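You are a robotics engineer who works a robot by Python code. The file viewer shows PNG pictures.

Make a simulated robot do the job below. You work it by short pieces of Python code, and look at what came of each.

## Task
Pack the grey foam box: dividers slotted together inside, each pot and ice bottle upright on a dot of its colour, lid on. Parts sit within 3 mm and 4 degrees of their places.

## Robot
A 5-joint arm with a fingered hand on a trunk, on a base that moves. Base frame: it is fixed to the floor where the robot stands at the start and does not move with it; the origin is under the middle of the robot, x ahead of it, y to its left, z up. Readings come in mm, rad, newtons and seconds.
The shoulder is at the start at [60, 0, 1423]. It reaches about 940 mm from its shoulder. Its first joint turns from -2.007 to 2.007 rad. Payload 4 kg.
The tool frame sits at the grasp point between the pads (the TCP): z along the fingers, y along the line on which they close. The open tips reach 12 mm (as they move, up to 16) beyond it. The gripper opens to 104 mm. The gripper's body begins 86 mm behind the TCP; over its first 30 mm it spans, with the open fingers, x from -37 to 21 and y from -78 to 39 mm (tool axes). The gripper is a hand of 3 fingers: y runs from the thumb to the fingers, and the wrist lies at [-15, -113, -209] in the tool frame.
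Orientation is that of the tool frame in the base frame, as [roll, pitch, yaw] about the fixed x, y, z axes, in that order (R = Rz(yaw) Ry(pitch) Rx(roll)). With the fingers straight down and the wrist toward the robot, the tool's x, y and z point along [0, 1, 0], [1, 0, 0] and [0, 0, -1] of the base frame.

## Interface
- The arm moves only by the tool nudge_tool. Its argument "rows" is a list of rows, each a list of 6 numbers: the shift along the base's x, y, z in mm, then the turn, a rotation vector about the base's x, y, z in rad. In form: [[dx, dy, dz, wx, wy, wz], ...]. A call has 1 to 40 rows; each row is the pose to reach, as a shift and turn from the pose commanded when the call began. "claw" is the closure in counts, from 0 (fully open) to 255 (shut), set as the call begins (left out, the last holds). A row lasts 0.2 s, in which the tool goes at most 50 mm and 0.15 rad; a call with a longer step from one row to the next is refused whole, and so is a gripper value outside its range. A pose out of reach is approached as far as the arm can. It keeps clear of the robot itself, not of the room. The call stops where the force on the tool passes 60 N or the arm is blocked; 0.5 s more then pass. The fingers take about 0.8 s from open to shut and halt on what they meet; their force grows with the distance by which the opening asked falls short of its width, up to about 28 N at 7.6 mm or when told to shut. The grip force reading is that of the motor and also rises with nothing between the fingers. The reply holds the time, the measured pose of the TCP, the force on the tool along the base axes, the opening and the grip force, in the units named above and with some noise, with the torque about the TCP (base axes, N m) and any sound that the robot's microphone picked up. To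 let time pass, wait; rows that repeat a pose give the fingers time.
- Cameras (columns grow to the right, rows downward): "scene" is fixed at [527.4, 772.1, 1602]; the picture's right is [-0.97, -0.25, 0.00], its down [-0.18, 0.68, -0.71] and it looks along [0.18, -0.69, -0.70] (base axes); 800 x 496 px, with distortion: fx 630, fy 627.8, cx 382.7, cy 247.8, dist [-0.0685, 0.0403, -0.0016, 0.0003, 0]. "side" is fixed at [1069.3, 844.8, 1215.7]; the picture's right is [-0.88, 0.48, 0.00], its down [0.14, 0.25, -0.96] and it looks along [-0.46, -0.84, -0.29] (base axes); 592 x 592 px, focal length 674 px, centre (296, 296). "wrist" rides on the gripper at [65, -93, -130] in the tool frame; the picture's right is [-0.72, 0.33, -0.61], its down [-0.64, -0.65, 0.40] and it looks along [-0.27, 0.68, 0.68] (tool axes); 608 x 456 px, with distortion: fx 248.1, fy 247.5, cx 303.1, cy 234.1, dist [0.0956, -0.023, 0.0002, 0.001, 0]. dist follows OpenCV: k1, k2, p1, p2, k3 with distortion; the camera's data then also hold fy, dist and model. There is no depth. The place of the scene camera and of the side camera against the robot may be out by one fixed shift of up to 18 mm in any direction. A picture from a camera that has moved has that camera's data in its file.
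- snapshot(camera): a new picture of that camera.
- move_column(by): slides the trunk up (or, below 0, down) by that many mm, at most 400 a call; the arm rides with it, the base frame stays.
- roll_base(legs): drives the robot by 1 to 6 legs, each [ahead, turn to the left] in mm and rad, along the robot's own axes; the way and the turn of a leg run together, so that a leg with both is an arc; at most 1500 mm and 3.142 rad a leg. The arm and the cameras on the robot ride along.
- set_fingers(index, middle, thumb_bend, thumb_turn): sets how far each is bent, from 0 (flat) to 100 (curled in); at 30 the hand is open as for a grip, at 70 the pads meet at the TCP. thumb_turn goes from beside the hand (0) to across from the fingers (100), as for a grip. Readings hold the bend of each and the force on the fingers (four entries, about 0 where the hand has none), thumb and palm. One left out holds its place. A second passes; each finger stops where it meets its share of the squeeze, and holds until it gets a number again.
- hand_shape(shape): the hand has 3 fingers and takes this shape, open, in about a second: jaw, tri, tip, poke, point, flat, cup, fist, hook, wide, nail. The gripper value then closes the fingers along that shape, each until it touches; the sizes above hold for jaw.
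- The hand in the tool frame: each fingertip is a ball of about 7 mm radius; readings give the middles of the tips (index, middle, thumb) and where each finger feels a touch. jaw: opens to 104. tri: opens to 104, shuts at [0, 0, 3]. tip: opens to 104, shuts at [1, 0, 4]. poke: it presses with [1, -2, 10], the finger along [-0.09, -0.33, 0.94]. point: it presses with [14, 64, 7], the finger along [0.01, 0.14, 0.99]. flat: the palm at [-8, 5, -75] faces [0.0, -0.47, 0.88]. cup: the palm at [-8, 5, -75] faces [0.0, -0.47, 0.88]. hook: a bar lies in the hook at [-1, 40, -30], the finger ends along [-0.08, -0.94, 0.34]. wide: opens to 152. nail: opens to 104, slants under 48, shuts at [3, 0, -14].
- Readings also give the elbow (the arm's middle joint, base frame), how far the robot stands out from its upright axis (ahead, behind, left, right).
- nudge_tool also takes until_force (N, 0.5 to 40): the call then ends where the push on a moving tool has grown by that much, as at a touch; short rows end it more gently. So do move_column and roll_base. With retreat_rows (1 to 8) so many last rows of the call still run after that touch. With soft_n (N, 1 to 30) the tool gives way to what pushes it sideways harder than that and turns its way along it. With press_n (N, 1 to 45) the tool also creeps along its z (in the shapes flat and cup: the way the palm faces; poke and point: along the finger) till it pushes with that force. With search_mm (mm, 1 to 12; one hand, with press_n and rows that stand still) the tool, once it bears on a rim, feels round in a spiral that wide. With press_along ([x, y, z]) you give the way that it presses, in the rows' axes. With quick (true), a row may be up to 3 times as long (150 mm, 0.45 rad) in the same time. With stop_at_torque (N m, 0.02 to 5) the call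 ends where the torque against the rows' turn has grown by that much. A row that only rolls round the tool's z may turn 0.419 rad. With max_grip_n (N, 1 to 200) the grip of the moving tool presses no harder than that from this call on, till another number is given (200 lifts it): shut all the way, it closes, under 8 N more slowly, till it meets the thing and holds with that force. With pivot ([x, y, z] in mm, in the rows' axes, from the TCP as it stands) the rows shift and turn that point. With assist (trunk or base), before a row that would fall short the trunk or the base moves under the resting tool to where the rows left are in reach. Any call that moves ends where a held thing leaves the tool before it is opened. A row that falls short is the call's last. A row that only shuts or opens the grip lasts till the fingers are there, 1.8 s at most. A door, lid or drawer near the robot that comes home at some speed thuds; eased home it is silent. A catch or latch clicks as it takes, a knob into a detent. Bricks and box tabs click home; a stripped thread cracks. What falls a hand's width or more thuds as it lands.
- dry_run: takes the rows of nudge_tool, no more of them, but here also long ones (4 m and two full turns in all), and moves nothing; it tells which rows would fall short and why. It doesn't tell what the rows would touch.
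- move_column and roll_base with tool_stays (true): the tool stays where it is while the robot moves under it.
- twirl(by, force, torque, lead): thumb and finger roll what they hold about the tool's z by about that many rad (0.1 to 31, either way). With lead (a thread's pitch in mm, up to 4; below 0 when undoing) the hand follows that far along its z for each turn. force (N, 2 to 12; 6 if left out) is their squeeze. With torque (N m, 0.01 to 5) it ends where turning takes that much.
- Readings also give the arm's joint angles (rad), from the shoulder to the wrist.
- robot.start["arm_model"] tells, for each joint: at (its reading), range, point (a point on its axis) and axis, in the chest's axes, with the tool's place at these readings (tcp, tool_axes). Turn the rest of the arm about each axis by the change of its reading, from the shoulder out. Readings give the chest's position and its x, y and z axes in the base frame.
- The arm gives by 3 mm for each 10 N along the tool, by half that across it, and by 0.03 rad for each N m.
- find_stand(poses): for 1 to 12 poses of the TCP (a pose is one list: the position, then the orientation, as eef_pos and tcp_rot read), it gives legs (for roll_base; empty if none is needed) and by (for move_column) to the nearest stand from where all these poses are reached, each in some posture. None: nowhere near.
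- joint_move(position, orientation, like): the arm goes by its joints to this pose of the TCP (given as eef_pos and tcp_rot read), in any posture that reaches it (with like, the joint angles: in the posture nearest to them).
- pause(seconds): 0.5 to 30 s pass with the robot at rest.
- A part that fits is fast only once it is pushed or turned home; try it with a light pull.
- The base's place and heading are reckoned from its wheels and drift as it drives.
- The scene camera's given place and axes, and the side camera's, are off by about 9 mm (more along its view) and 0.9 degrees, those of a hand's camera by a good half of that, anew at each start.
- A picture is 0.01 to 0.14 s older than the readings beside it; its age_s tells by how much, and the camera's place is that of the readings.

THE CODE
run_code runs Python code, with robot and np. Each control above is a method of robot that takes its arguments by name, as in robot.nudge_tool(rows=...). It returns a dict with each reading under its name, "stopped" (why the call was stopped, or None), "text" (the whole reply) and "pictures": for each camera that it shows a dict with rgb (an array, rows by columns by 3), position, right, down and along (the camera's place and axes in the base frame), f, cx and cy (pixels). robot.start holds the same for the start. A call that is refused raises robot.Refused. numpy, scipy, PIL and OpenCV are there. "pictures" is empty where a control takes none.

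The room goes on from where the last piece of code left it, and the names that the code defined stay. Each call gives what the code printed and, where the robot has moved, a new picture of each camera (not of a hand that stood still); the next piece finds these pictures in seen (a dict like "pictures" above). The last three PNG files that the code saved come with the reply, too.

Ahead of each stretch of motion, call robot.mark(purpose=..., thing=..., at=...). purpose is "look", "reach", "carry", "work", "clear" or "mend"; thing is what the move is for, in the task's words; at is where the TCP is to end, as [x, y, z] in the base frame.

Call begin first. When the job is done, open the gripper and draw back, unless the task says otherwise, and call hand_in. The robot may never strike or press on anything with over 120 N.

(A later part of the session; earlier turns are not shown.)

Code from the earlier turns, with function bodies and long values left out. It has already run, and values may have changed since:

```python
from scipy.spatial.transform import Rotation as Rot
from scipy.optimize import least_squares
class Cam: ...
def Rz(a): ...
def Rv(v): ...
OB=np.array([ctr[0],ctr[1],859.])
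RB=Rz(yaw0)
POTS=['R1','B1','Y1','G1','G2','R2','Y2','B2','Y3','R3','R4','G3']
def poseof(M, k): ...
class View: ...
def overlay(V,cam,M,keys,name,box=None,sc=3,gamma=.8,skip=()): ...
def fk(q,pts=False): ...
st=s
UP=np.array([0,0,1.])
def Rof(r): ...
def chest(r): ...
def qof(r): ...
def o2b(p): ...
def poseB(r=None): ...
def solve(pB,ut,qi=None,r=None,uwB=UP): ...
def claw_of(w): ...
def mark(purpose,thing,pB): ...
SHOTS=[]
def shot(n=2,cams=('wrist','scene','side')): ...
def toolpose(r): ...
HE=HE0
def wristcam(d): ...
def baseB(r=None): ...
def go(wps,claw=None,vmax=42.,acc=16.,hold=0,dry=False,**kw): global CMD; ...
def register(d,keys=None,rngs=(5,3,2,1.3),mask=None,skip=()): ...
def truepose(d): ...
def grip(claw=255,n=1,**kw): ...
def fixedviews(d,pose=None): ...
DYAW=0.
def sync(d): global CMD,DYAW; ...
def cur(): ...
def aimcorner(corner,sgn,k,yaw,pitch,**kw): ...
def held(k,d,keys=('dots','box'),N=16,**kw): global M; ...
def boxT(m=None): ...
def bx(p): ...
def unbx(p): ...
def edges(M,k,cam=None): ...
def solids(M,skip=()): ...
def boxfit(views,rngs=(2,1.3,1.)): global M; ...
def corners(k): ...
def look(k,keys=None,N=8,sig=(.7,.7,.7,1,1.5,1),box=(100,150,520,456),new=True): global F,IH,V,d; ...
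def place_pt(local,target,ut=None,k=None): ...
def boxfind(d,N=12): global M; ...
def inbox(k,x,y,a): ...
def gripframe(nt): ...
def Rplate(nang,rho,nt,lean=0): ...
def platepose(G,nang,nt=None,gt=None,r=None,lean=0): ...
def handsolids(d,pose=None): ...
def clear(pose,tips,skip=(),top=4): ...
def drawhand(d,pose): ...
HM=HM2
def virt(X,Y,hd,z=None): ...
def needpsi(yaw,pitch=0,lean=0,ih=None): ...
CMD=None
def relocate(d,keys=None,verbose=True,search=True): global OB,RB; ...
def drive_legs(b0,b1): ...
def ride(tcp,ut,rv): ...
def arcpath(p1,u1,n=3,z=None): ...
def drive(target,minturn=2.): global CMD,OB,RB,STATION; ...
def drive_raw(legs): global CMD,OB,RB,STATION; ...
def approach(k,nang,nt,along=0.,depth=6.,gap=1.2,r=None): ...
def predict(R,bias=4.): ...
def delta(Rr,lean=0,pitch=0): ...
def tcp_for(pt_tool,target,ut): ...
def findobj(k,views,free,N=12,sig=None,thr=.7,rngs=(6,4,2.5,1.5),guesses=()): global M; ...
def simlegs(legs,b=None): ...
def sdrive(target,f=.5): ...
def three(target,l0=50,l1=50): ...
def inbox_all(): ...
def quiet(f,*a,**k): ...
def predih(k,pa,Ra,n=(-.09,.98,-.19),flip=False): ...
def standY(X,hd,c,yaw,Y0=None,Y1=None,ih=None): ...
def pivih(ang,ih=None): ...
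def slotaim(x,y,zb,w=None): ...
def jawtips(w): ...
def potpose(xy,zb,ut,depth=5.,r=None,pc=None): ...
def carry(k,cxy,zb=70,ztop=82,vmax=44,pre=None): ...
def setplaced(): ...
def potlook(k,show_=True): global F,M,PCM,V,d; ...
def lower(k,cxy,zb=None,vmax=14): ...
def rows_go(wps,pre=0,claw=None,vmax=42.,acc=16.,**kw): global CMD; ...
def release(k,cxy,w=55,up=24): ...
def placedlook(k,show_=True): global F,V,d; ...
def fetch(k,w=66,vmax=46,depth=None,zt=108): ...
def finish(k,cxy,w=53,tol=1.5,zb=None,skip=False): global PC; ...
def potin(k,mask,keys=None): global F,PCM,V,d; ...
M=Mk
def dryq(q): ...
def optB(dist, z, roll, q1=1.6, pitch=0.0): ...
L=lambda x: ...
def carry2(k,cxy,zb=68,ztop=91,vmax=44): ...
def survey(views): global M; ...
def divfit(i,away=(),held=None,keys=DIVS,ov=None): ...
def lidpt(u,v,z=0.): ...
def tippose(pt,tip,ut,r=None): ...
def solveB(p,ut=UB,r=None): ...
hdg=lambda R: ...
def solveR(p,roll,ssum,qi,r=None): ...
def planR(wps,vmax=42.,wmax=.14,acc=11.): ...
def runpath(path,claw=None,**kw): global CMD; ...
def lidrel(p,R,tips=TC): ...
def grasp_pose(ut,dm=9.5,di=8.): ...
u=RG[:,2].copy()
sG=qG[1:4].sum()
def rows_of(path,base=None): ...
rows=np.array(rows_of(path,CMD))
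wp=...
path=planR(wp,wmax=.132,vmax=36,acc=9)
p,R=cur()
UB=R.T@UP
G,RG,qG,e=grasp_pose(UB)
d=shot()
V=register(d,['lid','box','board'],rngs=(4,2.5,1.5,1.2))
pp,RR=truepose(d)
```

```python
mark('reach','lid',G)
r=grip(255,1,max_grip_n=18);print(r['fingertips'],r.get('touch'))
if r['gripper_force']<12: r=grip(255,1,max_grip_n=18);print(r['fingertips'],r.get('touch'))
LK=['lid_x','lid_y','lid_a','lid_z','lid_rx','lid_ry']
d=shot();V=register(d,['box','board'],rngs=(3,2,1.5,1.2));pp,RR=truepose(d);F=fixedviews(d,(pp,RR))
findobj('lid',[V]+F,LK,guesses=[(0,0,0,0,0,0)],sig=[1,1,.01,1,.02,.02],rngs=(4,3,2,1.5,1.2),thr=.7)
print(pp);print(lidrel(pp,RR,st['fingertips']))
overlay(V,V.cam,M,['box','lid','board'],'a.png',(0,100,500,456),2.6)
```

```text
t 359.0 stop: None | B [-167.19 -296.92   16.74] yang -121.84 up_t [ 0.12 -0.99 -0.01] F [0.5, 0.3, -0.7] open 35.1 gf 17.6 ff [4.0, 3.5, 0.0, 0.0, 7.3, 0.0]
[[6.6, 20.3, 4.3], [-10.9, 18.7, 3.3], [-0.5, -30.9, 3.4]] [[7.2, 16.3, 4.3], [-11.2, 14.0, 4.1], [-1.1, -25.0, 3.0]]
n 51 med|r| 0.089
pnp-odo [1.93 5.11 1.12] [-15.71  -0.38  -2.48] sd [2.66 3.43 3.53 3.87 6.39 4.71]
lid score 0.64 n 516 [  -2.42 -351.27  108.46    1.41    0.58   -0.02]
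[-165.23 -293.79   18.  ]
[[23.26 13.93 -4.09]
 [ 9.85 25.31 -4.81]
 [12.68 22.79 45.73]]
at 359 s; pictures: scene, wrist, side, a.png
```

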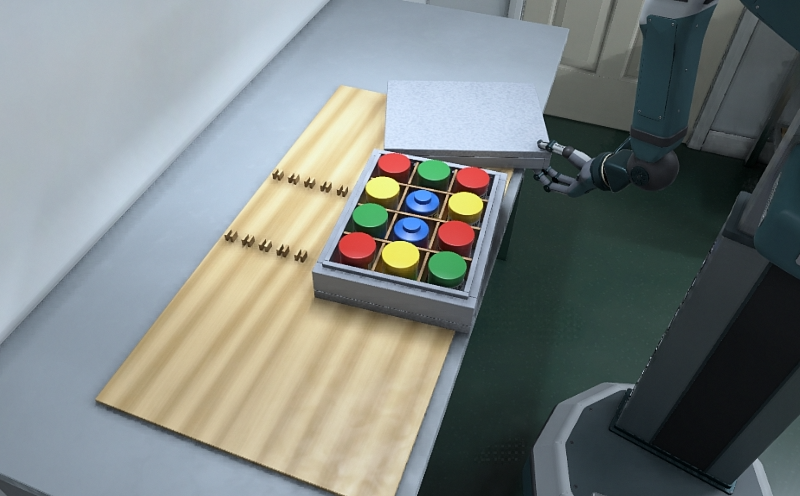

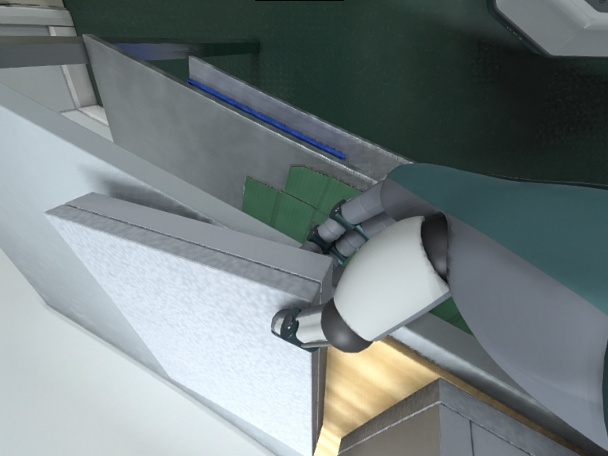

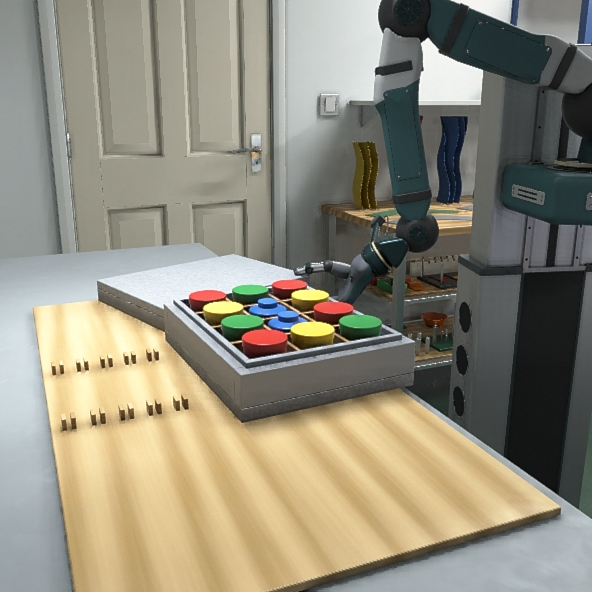

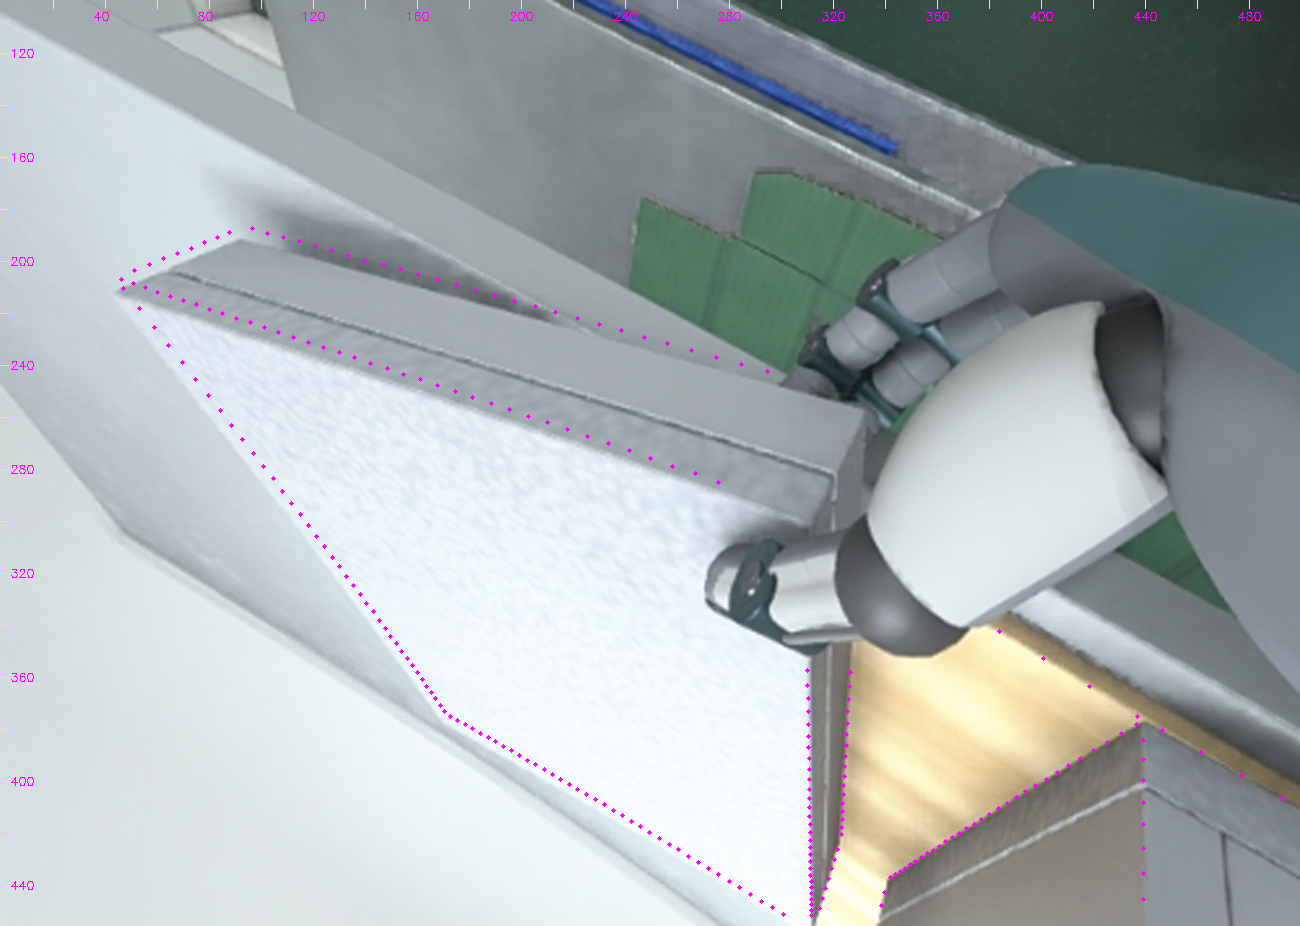

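```python
dprev=SHOTS[-2];d['pnp']=dprev['pnp'];V=View(d['wrist'],d['pnp'],HM);pp,RR=truepose(d);F=fixedviews(d,(pp,RR))
findobj('lid',[V]+F,LK,guesses=[(0,0,0,0,0,0)],sig=[1,1,.01,1,.02,.02],rngs=(4,3,2,1.5,1.2),thr=.7)
print(lidrel(pp,RR,st['fingertips']))
def lidin(pose): 
    o,Rl=poseof(M,'lid');return pose[1].T@(o-pose[0]),pose[1].T@Rl
def setlid(o,Rl):
    a,rx,ry=Rot.from_matrix(Rl).as_euler('ZXY');M['lid_x'],M['lid_y'],M['lid_z']=o;M['lid_a'],M['lid_rx'],M['lid_ry']=a,rx,ry
def lidcorners(o=None,Rl=None):
    if o is None: o,Rl=poseof(M,'lid')
    return np.array([o+Rl@[sx*M['lid_hx'],sy*M['lid_hy'],0] for sx,sy in((1,1),(1,-1),(-1,-1),(-1,1))])
LH=lidin((pp,RR));print(LH,lidcorners())
sync(d);OFF=(pp-poseB()[0],RR@poseB()[1].T)
def estpose(): 
    p,R=poseB();return p+OFF[0],OFF[1]@R
p,R=cur();mark('carry','lid',bx((-108,-141,105)))
r=go([(p+[0,0,30],None)],vmax=9,acc=4,hold=1);print(r['fingertips'],r.get('touch'),r['mean force'] if 'mean force' in r else '',r['torque'])
def lidlook(keys=None,ov=True,sig=[1,1,.01,3,.03,.03]):
    global d,V,F,LH
    d=shot();pose=estpose();setlid(pose[0]+pose[1]@LH[0],pose[1]@LH[1])
    c=Cam(wristcam(d).p,pose[0]+pose[1]@HE[0],pose[1]@HE[1]);V=View(d['wrist'],c,HM);F=fixedviews(d,pose)
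    findobj('lid',F,LK,guesses=[(0,0,0,0,0,0)],sig=sig,rngs=(8,6,4,3,2,1.5,1.2),thr=.7,N=25)
    print('corners',lidcorners());L2=lidin(pose);print('in hand',L2[0],'normal in tool',L2[1][:,2],'turned in hand',np.degrees(Rot.from_matrix(L2[1]@LH[1].T).as_rotvec()))
    if ov:
        overlay(V,V.cam,M,['box','lid','board'],'a.png',(0,0,608,456),2);overlay(F[0],F[0].cam,M,['lid','box'],'b.png',(280,20,640,260),3.5)
    return L2
L2=lidlook()
```

```text
lid score 0.89 n 518 [  -1.98 -351.4   108.45    1.92    0.63   -0.09]
[[23.52  9.77 -4.17]
 [10.07 21.11 -4.72]
 [13.67 18.73 45.78]]
(array([-21.35,  10.45, 174.8 ]), array([[-0.72,  0.68,  0.12],
       [-0.08,  0.09, -0.99],
       [-0.69, -0.73, -0.01]])) [[-185.53 -286.44    3.8 ]
 [ 105.83 -189.26    0.41]
 [ 181.58 -416.37    0.03]
 [-109.78 -513.54    3.42]]
true [-168.51 -295.73   18.85] dyaw -0.39
t 360.5 stop: None | B [-168.67 -296.16   45.74] yang -123.20 up_t [ 0.12 -0.99 -0.02] F [0.7, -0.2, -0.6] open 31.7 gf 18.1 ff [10.3, 7.4, 0.1, 0.0, 17.2, 0.0]
   err [-0.16 -0.43 -3.11] [ 2.56 -5.38 -7.41]
[[6.6, 20.3, 4.3], [-10.9, 18.7, 3.3], [-0.2, -28.8, 3.7]] [[6.3, 16.1, 3.7], [-9.9, 15.5, 4.1], [-0.6, -25.2, 3.0]]  [0.04, 0.09, -0.02]
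lid score 0.89 n 373 [  -3.18 -353.35  108.6    27.11    1.86    0.2 ]
corners [[-186.84 -288.85   31.67]
 [ 104.12 -190.95   21.72]
 [ 180.49 -417.84   22.55]
 [-110.48 -515.74   32.49]]
in hand [-19.53  13.97 176.32] normal in tool [ 0.1  -0.99 -0.  ] turned in hand [-0.49 -0.22 -1.05]
at 361 s; pictures: scene, wrist, side, a.png, b.png
```

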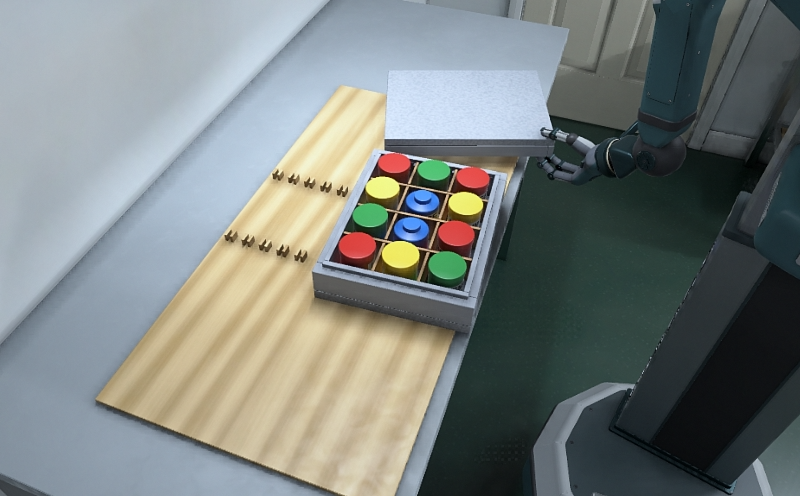

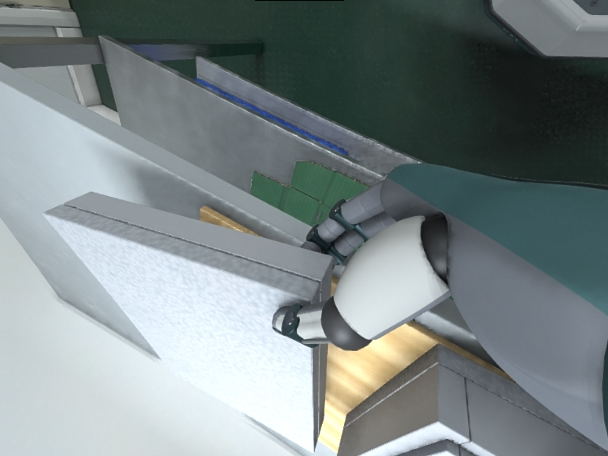

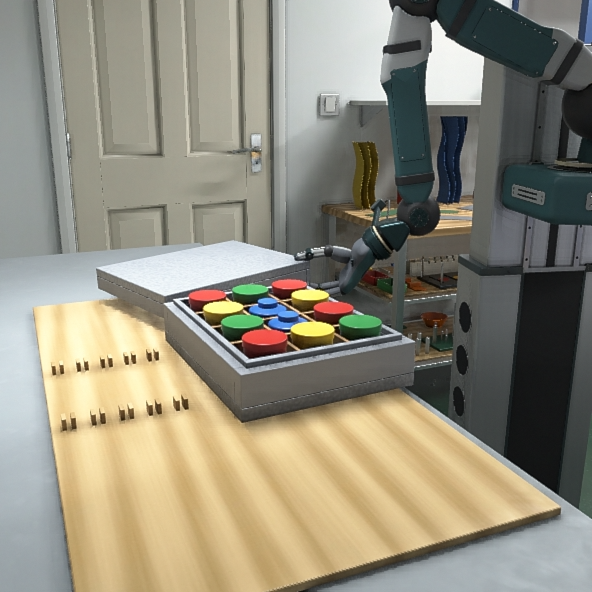

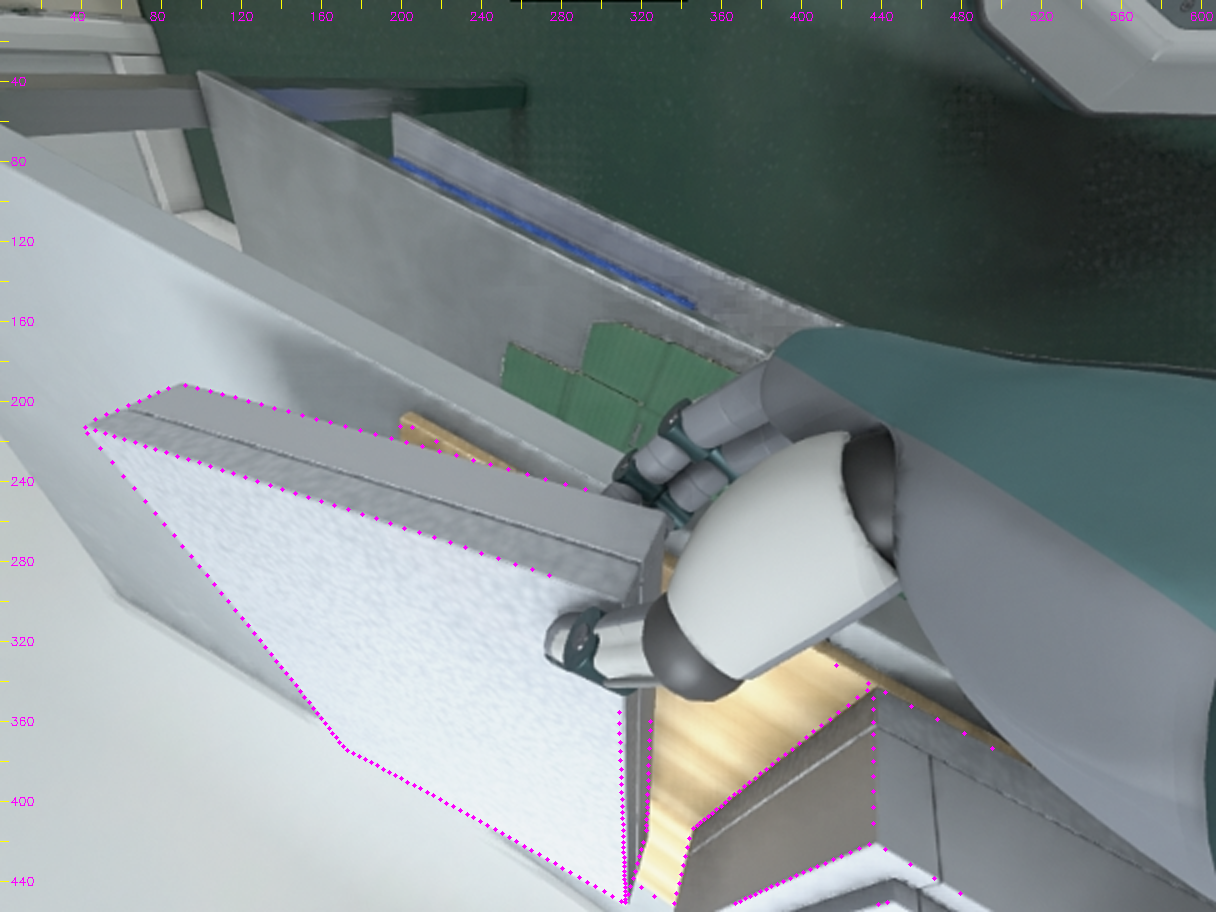

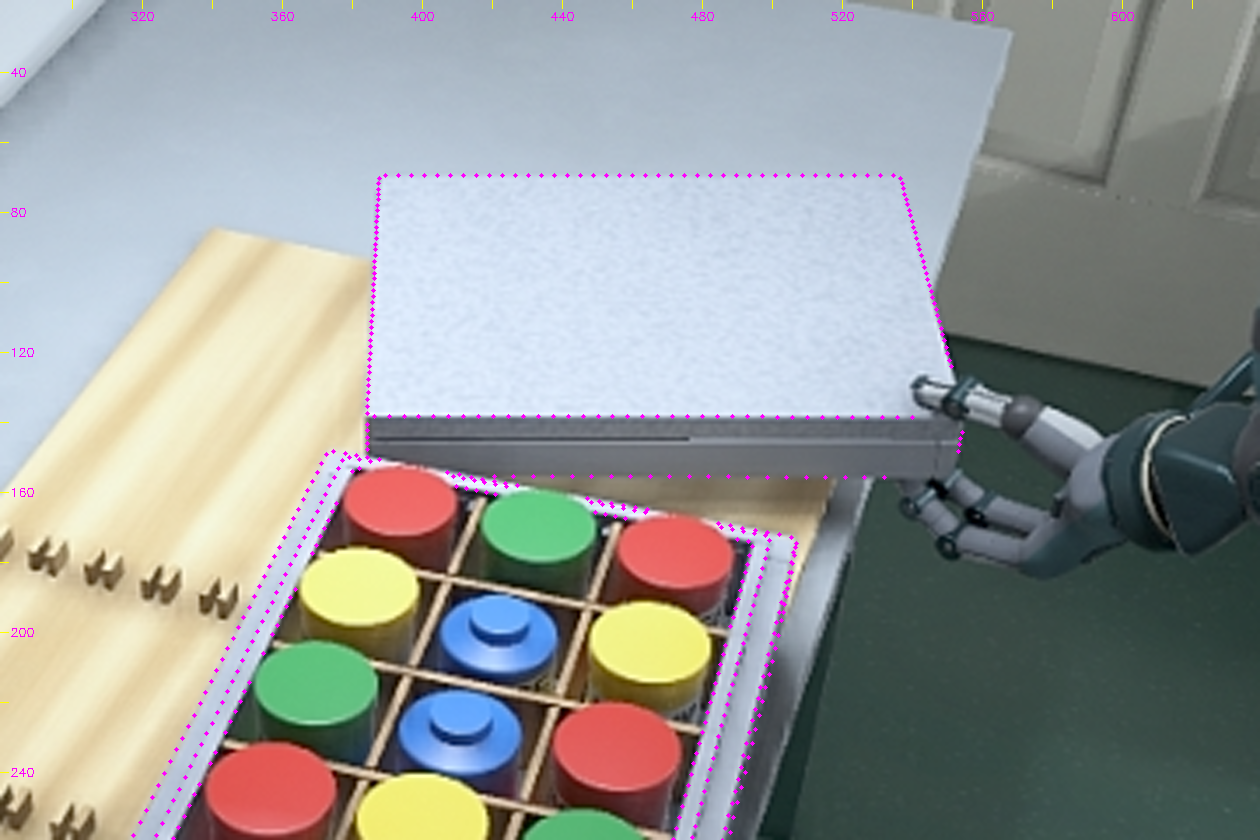

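```python
LH=L2
def lidtarget(h,off=(0,0),zfar=None,side=0.):
    "lid over the box, far (+x,+y) corner at zfar, near corner h higher; side>0 raises the (-x,+y) corner"
    zfar=M['zs'] if zfar is None else zfar;dg=np.array([M['lid_hx'],M['lid_hy'],0]);Ld=2*np.linalg.norm(dg);dg=dg/np.linalg.norm(dg)
    Rb=Rz(M['box_a']);Rl=Rb@Rv(np.cross(UP,dg)*np.arcsin(h/Ld))@Rv(dg*side)@Rz(np.pi)
    far=bx((M['lid_hx']+off[0],M['lid_hy']+off[1],zfar));o=far-Rl@np.array([-M['lid_hx'],-M['lid_hy'],0]);return o,Rl
def toolfor(o,Rl,lh=None):
    lh=lh or LH;Rt=Rl@lh[1].T;return o-Rt@lh[0],Rt
def yawerr(pt,Rt,rv=None):
    p,R,q,e=solveB(pt,Rt.T@UP,r=rv);return np.degrees(Rot.from_matrix(Rz(DYAW)@R@Rt.T).as_rotvec()[2]),q,e
for h in(20,24,27,30,34):
    o,Rl=lidtarget(h);pt,Rt=toolfor(o,Rl);print(h,pt,Rt.T@UP,clear((pt,Rt),st['fingertips'],skip=('lid',),top=3),lidcorners(o,Rl)[:,2])
o,Rl=lidtarget(28);pt,Rt=toolfor(o,Rl)
for X in(-505,-515):
  for Y in(-580,-600,-620,-640):
    print(X,Y,yawerr(pt,Rt,virt(X,Y,100)))
```

```text
20 [-113.71 -159.43   94.67] [ 0.11 -0.99 -0.05] [('box', (-5.8, 20)), ('R4', (17.6, 0)), ('board', (42.6, 25))] [79.   66.56 59.   71.44]
24 [-113.49 -159.11   98.48] [ 0.11 -0.99 -0.07] [('box', (-3.3, 21)), ('R4', (17.4, 0)), ('board', (46.6, 25))] [83.   68.07 59.   73.93]
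27 [-113.32 -158.85  101.33] [ 0.11 -0.99 -0.07] [('box', (-0.9, 21)), ('R4', (17.4, 0)), ('board', (49.6, 25))] [86.  69.2 59.  75.8]
30 [-113.13 -158.57  104.19] [ 0.11 -0.99 -0.08] [('box', (1.6, 22)), ('R4', (17.7, 0)), ('board', (52.6, 25))] [89.   70.34 59.   77.66]
34 [-112.86 -158.16  107.99] [ 0.11 -0.99 -0.09] [('box', (4.7, 22)), ('R4', (18.6, 0)), ('board', (56.7, 25))] [93.   71.85 59.   80.15]
-505 -580 (np.float64(-2.696719106034213), array([ 0.99,  0.74,  2.27, -0.72,  2.99]), np.float64(9.821636556425716e-13))
-505 -600 (np.float64(-1.186422642268076), array([ 0.97,  0.75,  2.23, -0.69,  2.99]), np.float64(4.983917049099581e-13))
-505 -620 (np.float64(0.25008034897302134), array([ 0.94,  0.76,  2.19, -0.66,  2.99]), np.float64(3.706365838977468e-13))
-505 -640 (np.float64(1.6163472854822776), array([ 0.92,  0.77,  2.14, -0.63,  2.99]), np.float64(3.375059997956037e-13))
-515 -580 (np.float64(-3.4091732609307894), array([ 1.01,  0.74,  2.25, -0.71,  2.99]), np.float64(7.317300644564039e-13))
-515 -600 (np.float64(-1.9012968146123463), array([ 0.98,  0.75,  2.21, -0.67,  2.99]), np.float64(5.606677414601831e-13))
-515 -620 (np.float64(-0.46524874780968495), array([ 0.96,  0.77,  2.16, -0.64,  2.99]), np.float64(2.4590773133258494e-13))
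-515 -640 (np.float64(0.9022621620532022), array([ 0.93,  0.78,  2.11, -0.61,  2.99]), np.float64(3.945999850267671e-13))
at 361 s; pictures: none, as the robot has not moved
```

```python
p,R=cur();sh=baseB()[2];u=np.r_[(p-sh)[:2],0];u/=np.linalg.norm(u)
L=lambda x:[[-50.,x[0]],[x[1],0.]]
o=least_squares(lambda x:simlegs(L(x))[-1,:2]-[-511,-620],[.4,-480],x_scale=[.1,100]);legs=L(o.x);s=simlegs(legs);print(s[[0,4,9,14,19]])
mark('carry','lid',pt)
r=go([(p+[0,0,55]+u*8,None),(p+[0,0,104]+u*48,None)],vmax=26,acc=7)
r=drive_raw(legs);print(r['stopped'],r['fingertips'],r.get('touch'))
d=shot()
```

```text
[[-602.02 -104.94   78.37  110.92]
 [-604.32 -124.78   88.42  133.02]
 [-602.27 -149.64  100.98  112.73]
 [-556.64 -384.82  100.98   70.32]
 [-511.   -620.    100.98   27.92]]
t 362.7 stop: None | B [-126.53 -320.26  152.39] yang -123.20 up_t [ 0.12 -0.99 -0.02] F [0.3, -0.6, 0.6] open 31.4 gf 18.0 ff [10.1, 7.7, 0.1, 0.0, 17.5, 0.0]
   err [ 0.96  0.4  -0.47] [ 2.56 -5.38 -5.88]
legs [(-50, np.float64(25.1)), (-479, np.float64(0.0))]
t 366.6 stop: None | B [  -5.   -642.3   152.14] yang -100.12 up_t [ 0.12 -0.99 -0.02] F [-0.5, -0.4, -1.1] open 31.1 gf 17.7 ff [9.4, 9.2, 0.1, 0.1, 18.1, 0.0]
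odo base [-526.83 -623.77] 98.92688342358886 expected -510.9015215617226 -619.9825573418291 100.98201515251898
None [[4.8, 21.7, 2.8], [-12.7, 19.1, 4.0], [1.1, -28.2, 2.8]] [[6.1, 15.7, 4.2], [-11.4, 14.7, 2.6], [0.0, -25.4, 3.4]]
at 367 s; pictures: scene, wrist, side
```

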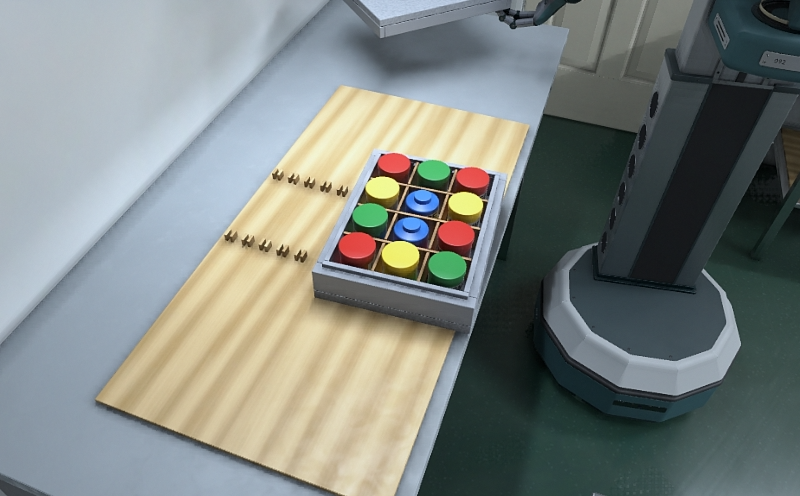

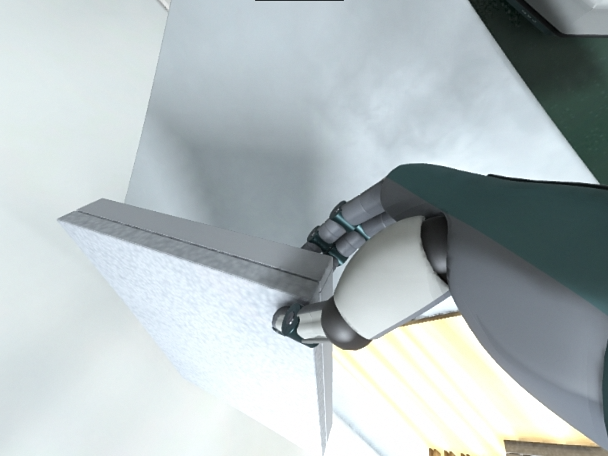

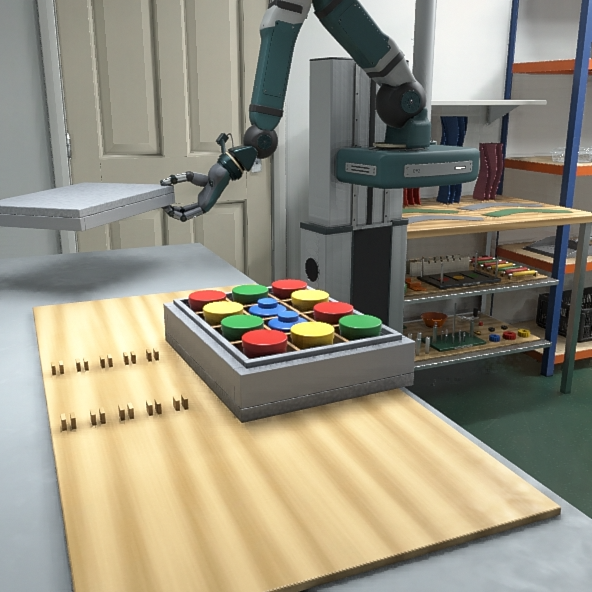

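```python
HML=HM.copy()
print(type(HM),HM.shape,HM.dtype,HM.mean())
def lidhand(d,lh,N=20):
    "lid pose in the tool frame, from the hand camera alone"
    global M
    M0=dict(M);pose=(np.array([0.,-2000,600]),poseB(d['st'])[1]);setlid(pose[0]+pose[1]@lh[0],pose[1]@lh[1])
    c=Cam(wristcam(d).p,pose[0]+pose[1]@HE[0],pose[1]@HE[1]);Vv=View(d['wrist'],c,HM)
    findobj('lid',[Vv],LK,guesses=[(0,0,0,0,0,0)],sig=[3,3,.03,5,.03,.03],rngs=(12,8,6,4,3,2,1.5,1.2),thr=.72,N=N)
    out=lidin(pose);overlay(Vv,c,M,['lid'],'a.png',(0,140,450,456),3);M=M0;return out
L3=lidhand(d,LH);print(L3[0],'turned',np.degrees(Rot.from_matrix(L3[1]@LH[1].T).as_rotvec()))
def tipsrel(lh,tips): 
    L_=(np.array(tips)-lh[0])@lh[1];return np.c_[M['lid_hx']-L_[:,0],M['lid_hy']-L_[:,1],L_[:,2]]
print(tipsrel(L3,st['fingertips']))
```

```text
<class 'numpy.ndarray'> (456, 608) bool 0.22005208333333334
lid score 0.73 n 200 [  172.55 -1972.77   135.89   579.37     1.24    -1.26]
[-28.75  14.07 172.96] turned [-0.71 -2.24  1.13]
[[21.84 10.3  -5.63]
 [10.34 23.8  -5.2 ]
 [14.51 16.9  43.42]]
at 367 s; pictures: a.png
```

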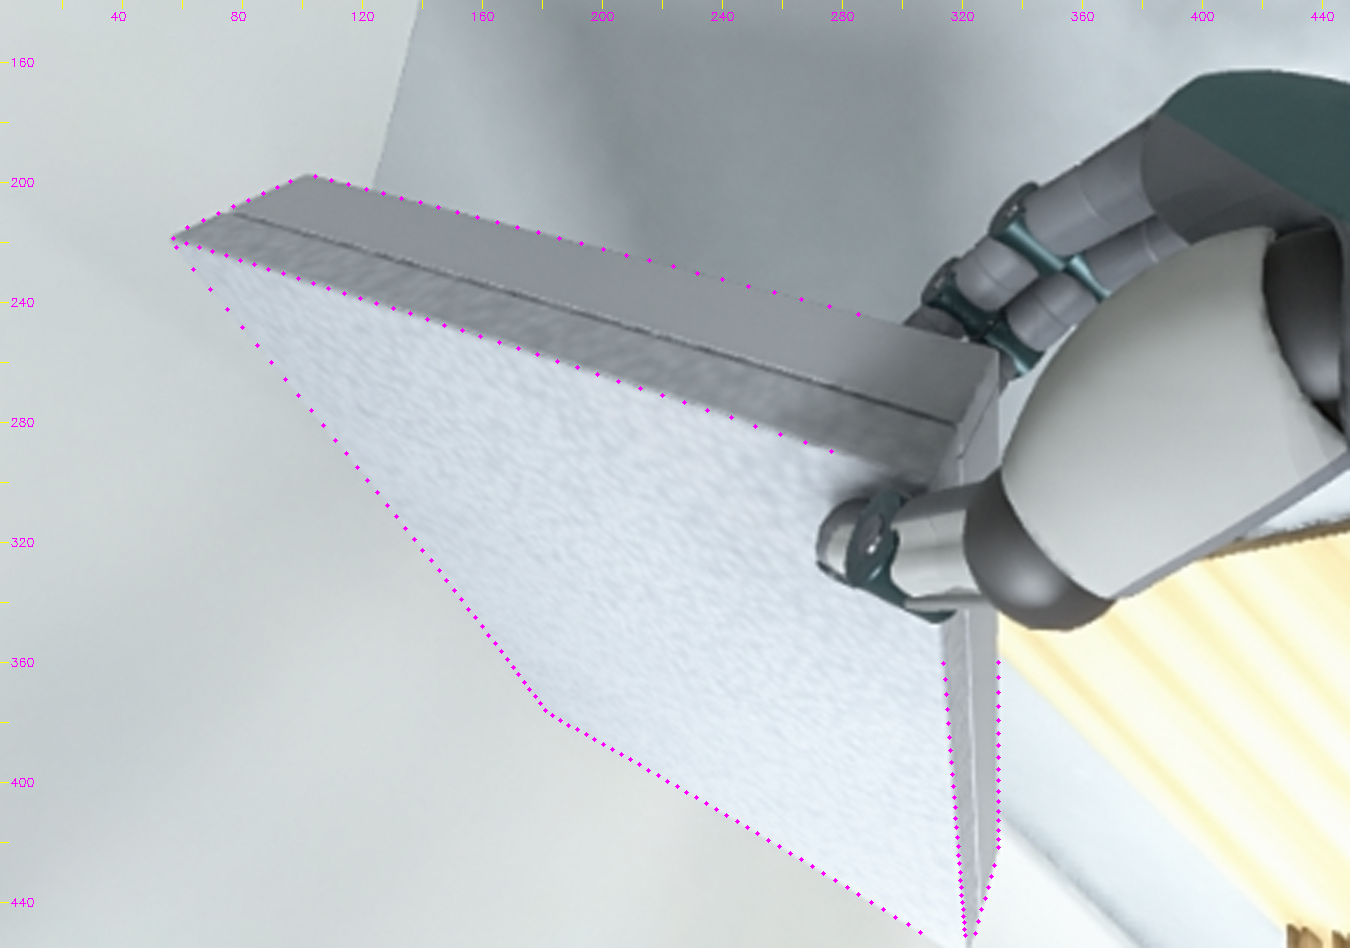

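```python
LH=L3;pose=estpose();setlid(pose[0]+pose[1]@LH[0],pose[1]@LH[1]);print([round(float(M[k]),3) for k in LK])
F=fixedviews(d,pose)
findobj('lid',F,['lid_x','lid_y','lid_a','lid_z'],guesses=[(0,0,0,0)],sig=[12,12,.02,2],rngs=(10,8,6,4,3,2,1.5,1.2),thr=.7,N=40)
findobj('lid',F,LK,guesses=[(0,0,0,0,0,0)],sig=[1,1,.01,1,.01,.01],rngs=(3,2,1.5,1.2),thr=.7,N=5)
overlay(F[0],F[0].cam,M,['lid','box'],'a.png',(300,0,620,160),4);overlay(F[1],F[1].cam,M,['lid','box'],'b.png',(0,140,300,290),4)
print(toolfor(*poseof(M,'lid'))[0],pose[0])
```

```text
[181.936, -591.33, 2.372, 132.186, 0.028, -0.027]
lid score 0.85 n 273 [ 175.32 -610.32  134.86  130.92]
lid score 0.90 n 274 [ 175.62 -611.06  134.87  130.79    1.55   -1.16]
[   2.68 -635.13  151.98] [   9.57 -618.57  154.24]
at 367 s; pictures: a.png, b.png
```

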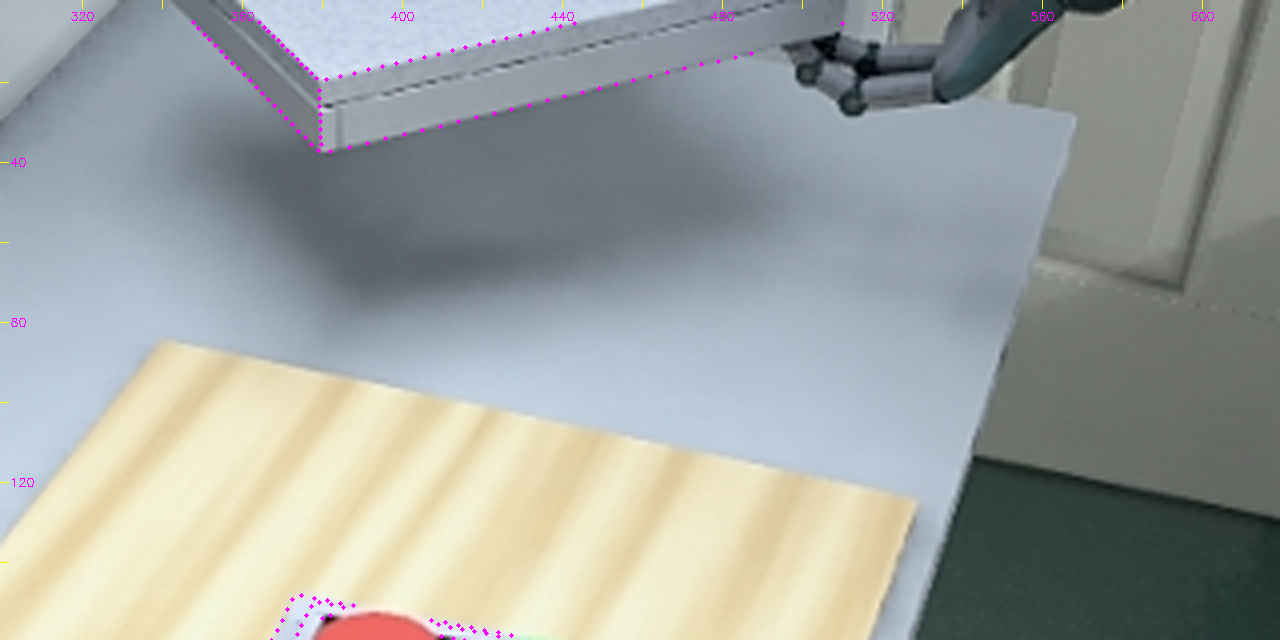

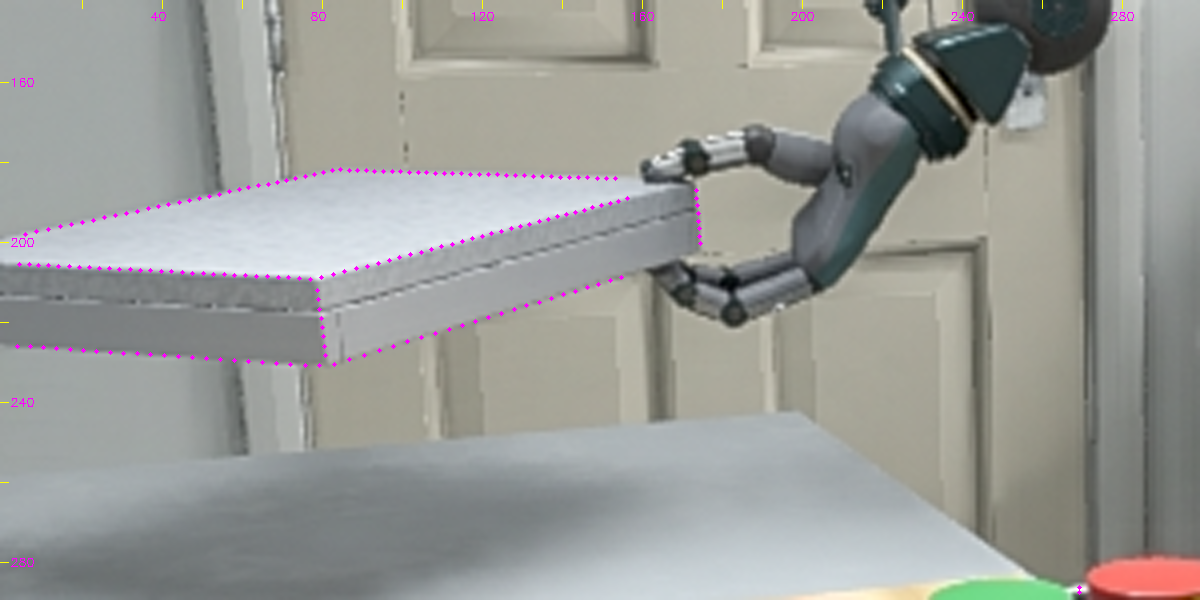

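```python
def relink(pT,RT):
    global RB,OB,OFF
    po,Ro=toolpose(st);dy=Rot.from_matrix(RT@(Rz(np.radians(-.39))@RB.T@Ro).T).as_rotvec()
    RB=RB@Rz(-dy[2]);OBn=po-RB@pT;OB=np.r_[OBn[:2],OB[2]];OFF=(pT-poseB()[0],RT@poseB()[1].T);print('relink',np.degrees(dy),baseB()[:2])
def syncp(p,R):
    global CMD,DYAW,OFF
    a,b,q,e=solve(p,R.T@UP,qof(st));CMD=(a,b);DYAW=Rot.from_matrix(R@(RB.T@b).T).as_rotvec()[2];OFF=(p-poseB()[0],R@poseB()[1].T);print('true',p,'dyaw %.2f'%np.degrees(DYAW),q,'e %.1f'%e)
pT,RT=toolfor(*poseof(M,'lid'));relink(pT,RT);syncp(pT,RT)
for side in(0,.5,-.5,-1):
    o,Rl=lidtarget(30,side=np.radians(side));pt,Rt=toolfor(o,Rl);print(side,yawerr(pt,Rt),lidcorners(o,Rl)[:,2])
```

```text
relink [-0.29  0.14 -0.62] (array([-519.45, -629.64,  347.58]), np.float64(100.35760398240227))
true [   2.68 -635.13  151.98] dyaw -0.60 [ 1.86  0.6   2.35 -0.71  2.98] e 0.0
0 (np.float64(2.4955925394643907), array([ 0.96,  0.78,  2.13, -0.63,  2.96]), np.float64(2.249100042342819e-12)) [89.   70.34 59.   77.66]
0.5 (np.float64(2.1511153029248247), array([ 0.96,  0.78,  2.12, -0.63,  2.98]), np.float64(4.096060727374685e-12)) [89.   71.98 59.   76.02]
-0.5 (np.float64(2.837734287806033), array([ 0.96,  0.78,  2.13, -0.64,  2.95]), np.float64(4.3987910699262235e-12)) [89.   68.69 59.   79.31]
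-1 (np.float64(3.177502020868792), array([ 0.96,  0.78,  2.13, -0.64,  2.94]), np.float64(2.8192013160805126e-12)) [89.   67.05 59.   80.95]
at 367 s; pictures: none, as the robot has not moved
```

```python
b=baseB();hd=np.radians(b[1]);rv=virt(b[0][0]+38*np.cos(hd),b[0][1]+38*np.sin(hd),b[1])
o,Rl=lidtarget(28,zfar=98,off=(2,2));pt,Rt=toolfor(o,Rl);ut=Rt.T@UP;print(yawerr(pt,Rt,rv))
_,_,q,e=solveB(pt,ut,r=rv);c_,Rc_=chest(st);pr=o2b(c_+Rc_@fk(q)[0]);print(pr)
wps=arcpath(pr,ut,n=4);mark('carry','lid',toolfor(*lidtarget(30))[0])
t_prev=st['time']
r=go(wps,vmax=36,acc=5)
print(r['fingertips'],r.get('touch'))
def lidboth(ov=True,sig=[3,3,.015,2,.01,.01]):
    global d,V,F,LH
    d=shot();L3=lidhand(d,LH,N=10);print('in hand',L3[0],'turned',np.degrees(Rot.from_matrix(L3[1]@LH[1].T).as_rotvec()));LH=L3
    pose=estpose();setlid(pose[0]+pose[1]@LH[0],pose[1]@LH[1]);F=fixedviews(d,pose)
    findobj('lid',F,LK,guesses=[(0,0,0,0,0,0)],sig=sig,rngs=(6,4,3,2,1.5,1.2),thr=.78,N=25)
    pT,RT=toolfor(*poseof(M,'lid'));syncp(pT,RT);d['pnp']=Cam(wristcam(d).p,pT+RT@HE[0],RT@HE[1]);V=View(d['wrist'],d['pnp'],HM)
    print('corners in box',np.array([unbx(c) for c in lidcorners()]),'yaw err %.2f'%np.degrees(M['lid_a']-M['box_a']-np.pi));print(tipsrel(LH,st['fingertips']))
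    if ov: overlay(V,V.cam,M,['box','lid','board'],'a.png',(0,100,500,456),2.6);overlay(F[0],F[0].cam,M,['lid','box'],'b.png',(280,100,540,340),4.5);overlay(F[1],F[1].cam,M,['lid','box'],'c.png',(140,220,440,430),4.2)
lidboth()
```

```text
(np.float64(-0.7072566717976974), array([ 1.02,  0.65,  2.22, -0.6 ,  2.97]), np.float64(5.040292095653102e-13))
[-100.91 -193.63  140.65]
t 371.1 stop: None | B [-100.49 -192.71  139.6 ] yang -66.65 up_t [ 0.13 -0.99 -0.06] F [0.2, -0.5, 0.1] open 31.1 gf 18.1 ff [9.3, 9.3, 0.1, 0.0, 18.2, 0.0]
   err [ 0.43  0.92 -1.06] [ 3.22  4.65 -4.08]
[[4.8, 21.7, 2.8], [-12.7, 19.1, 4.0], [1.1, -28.2, 2.8]] [[5.9, 15.6, 4.4], [-10.5, 13.7, 4.4], [0.1, -25.2, 2.6]]
lid score 0.89 n 200 [   94.18 -1853.68  -175.55   571.48     3.08    -2.68]
in hand [-30.1   14.61 173.13] turned [ 0.14 -0.68 -0.14]
lid score 0.92 n 367 [  -1.86  -45.49 -176.32  111.76    3.57   -2.99]
true [ -97.92 -190.23  142.03] dyaw -0.91 [ 1.02  0.65  2.2  -0.57  2.97] e 0.0
corners in box [[-108.5  -185.41  127.56]
 [-106.77  121.14  108.42]
 [ 132.3   119.02   95.97]
 [ 130.57 -187.53  115.1 ]] yaw err -360.32
[[20.85 10.45 -4.84]
 [ 9.52 24.08 -4.37]
 [13.73 17.08 44.24]]
at 371 s; pictures: scene, wrist, side, a.png, b.png, c.png
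```

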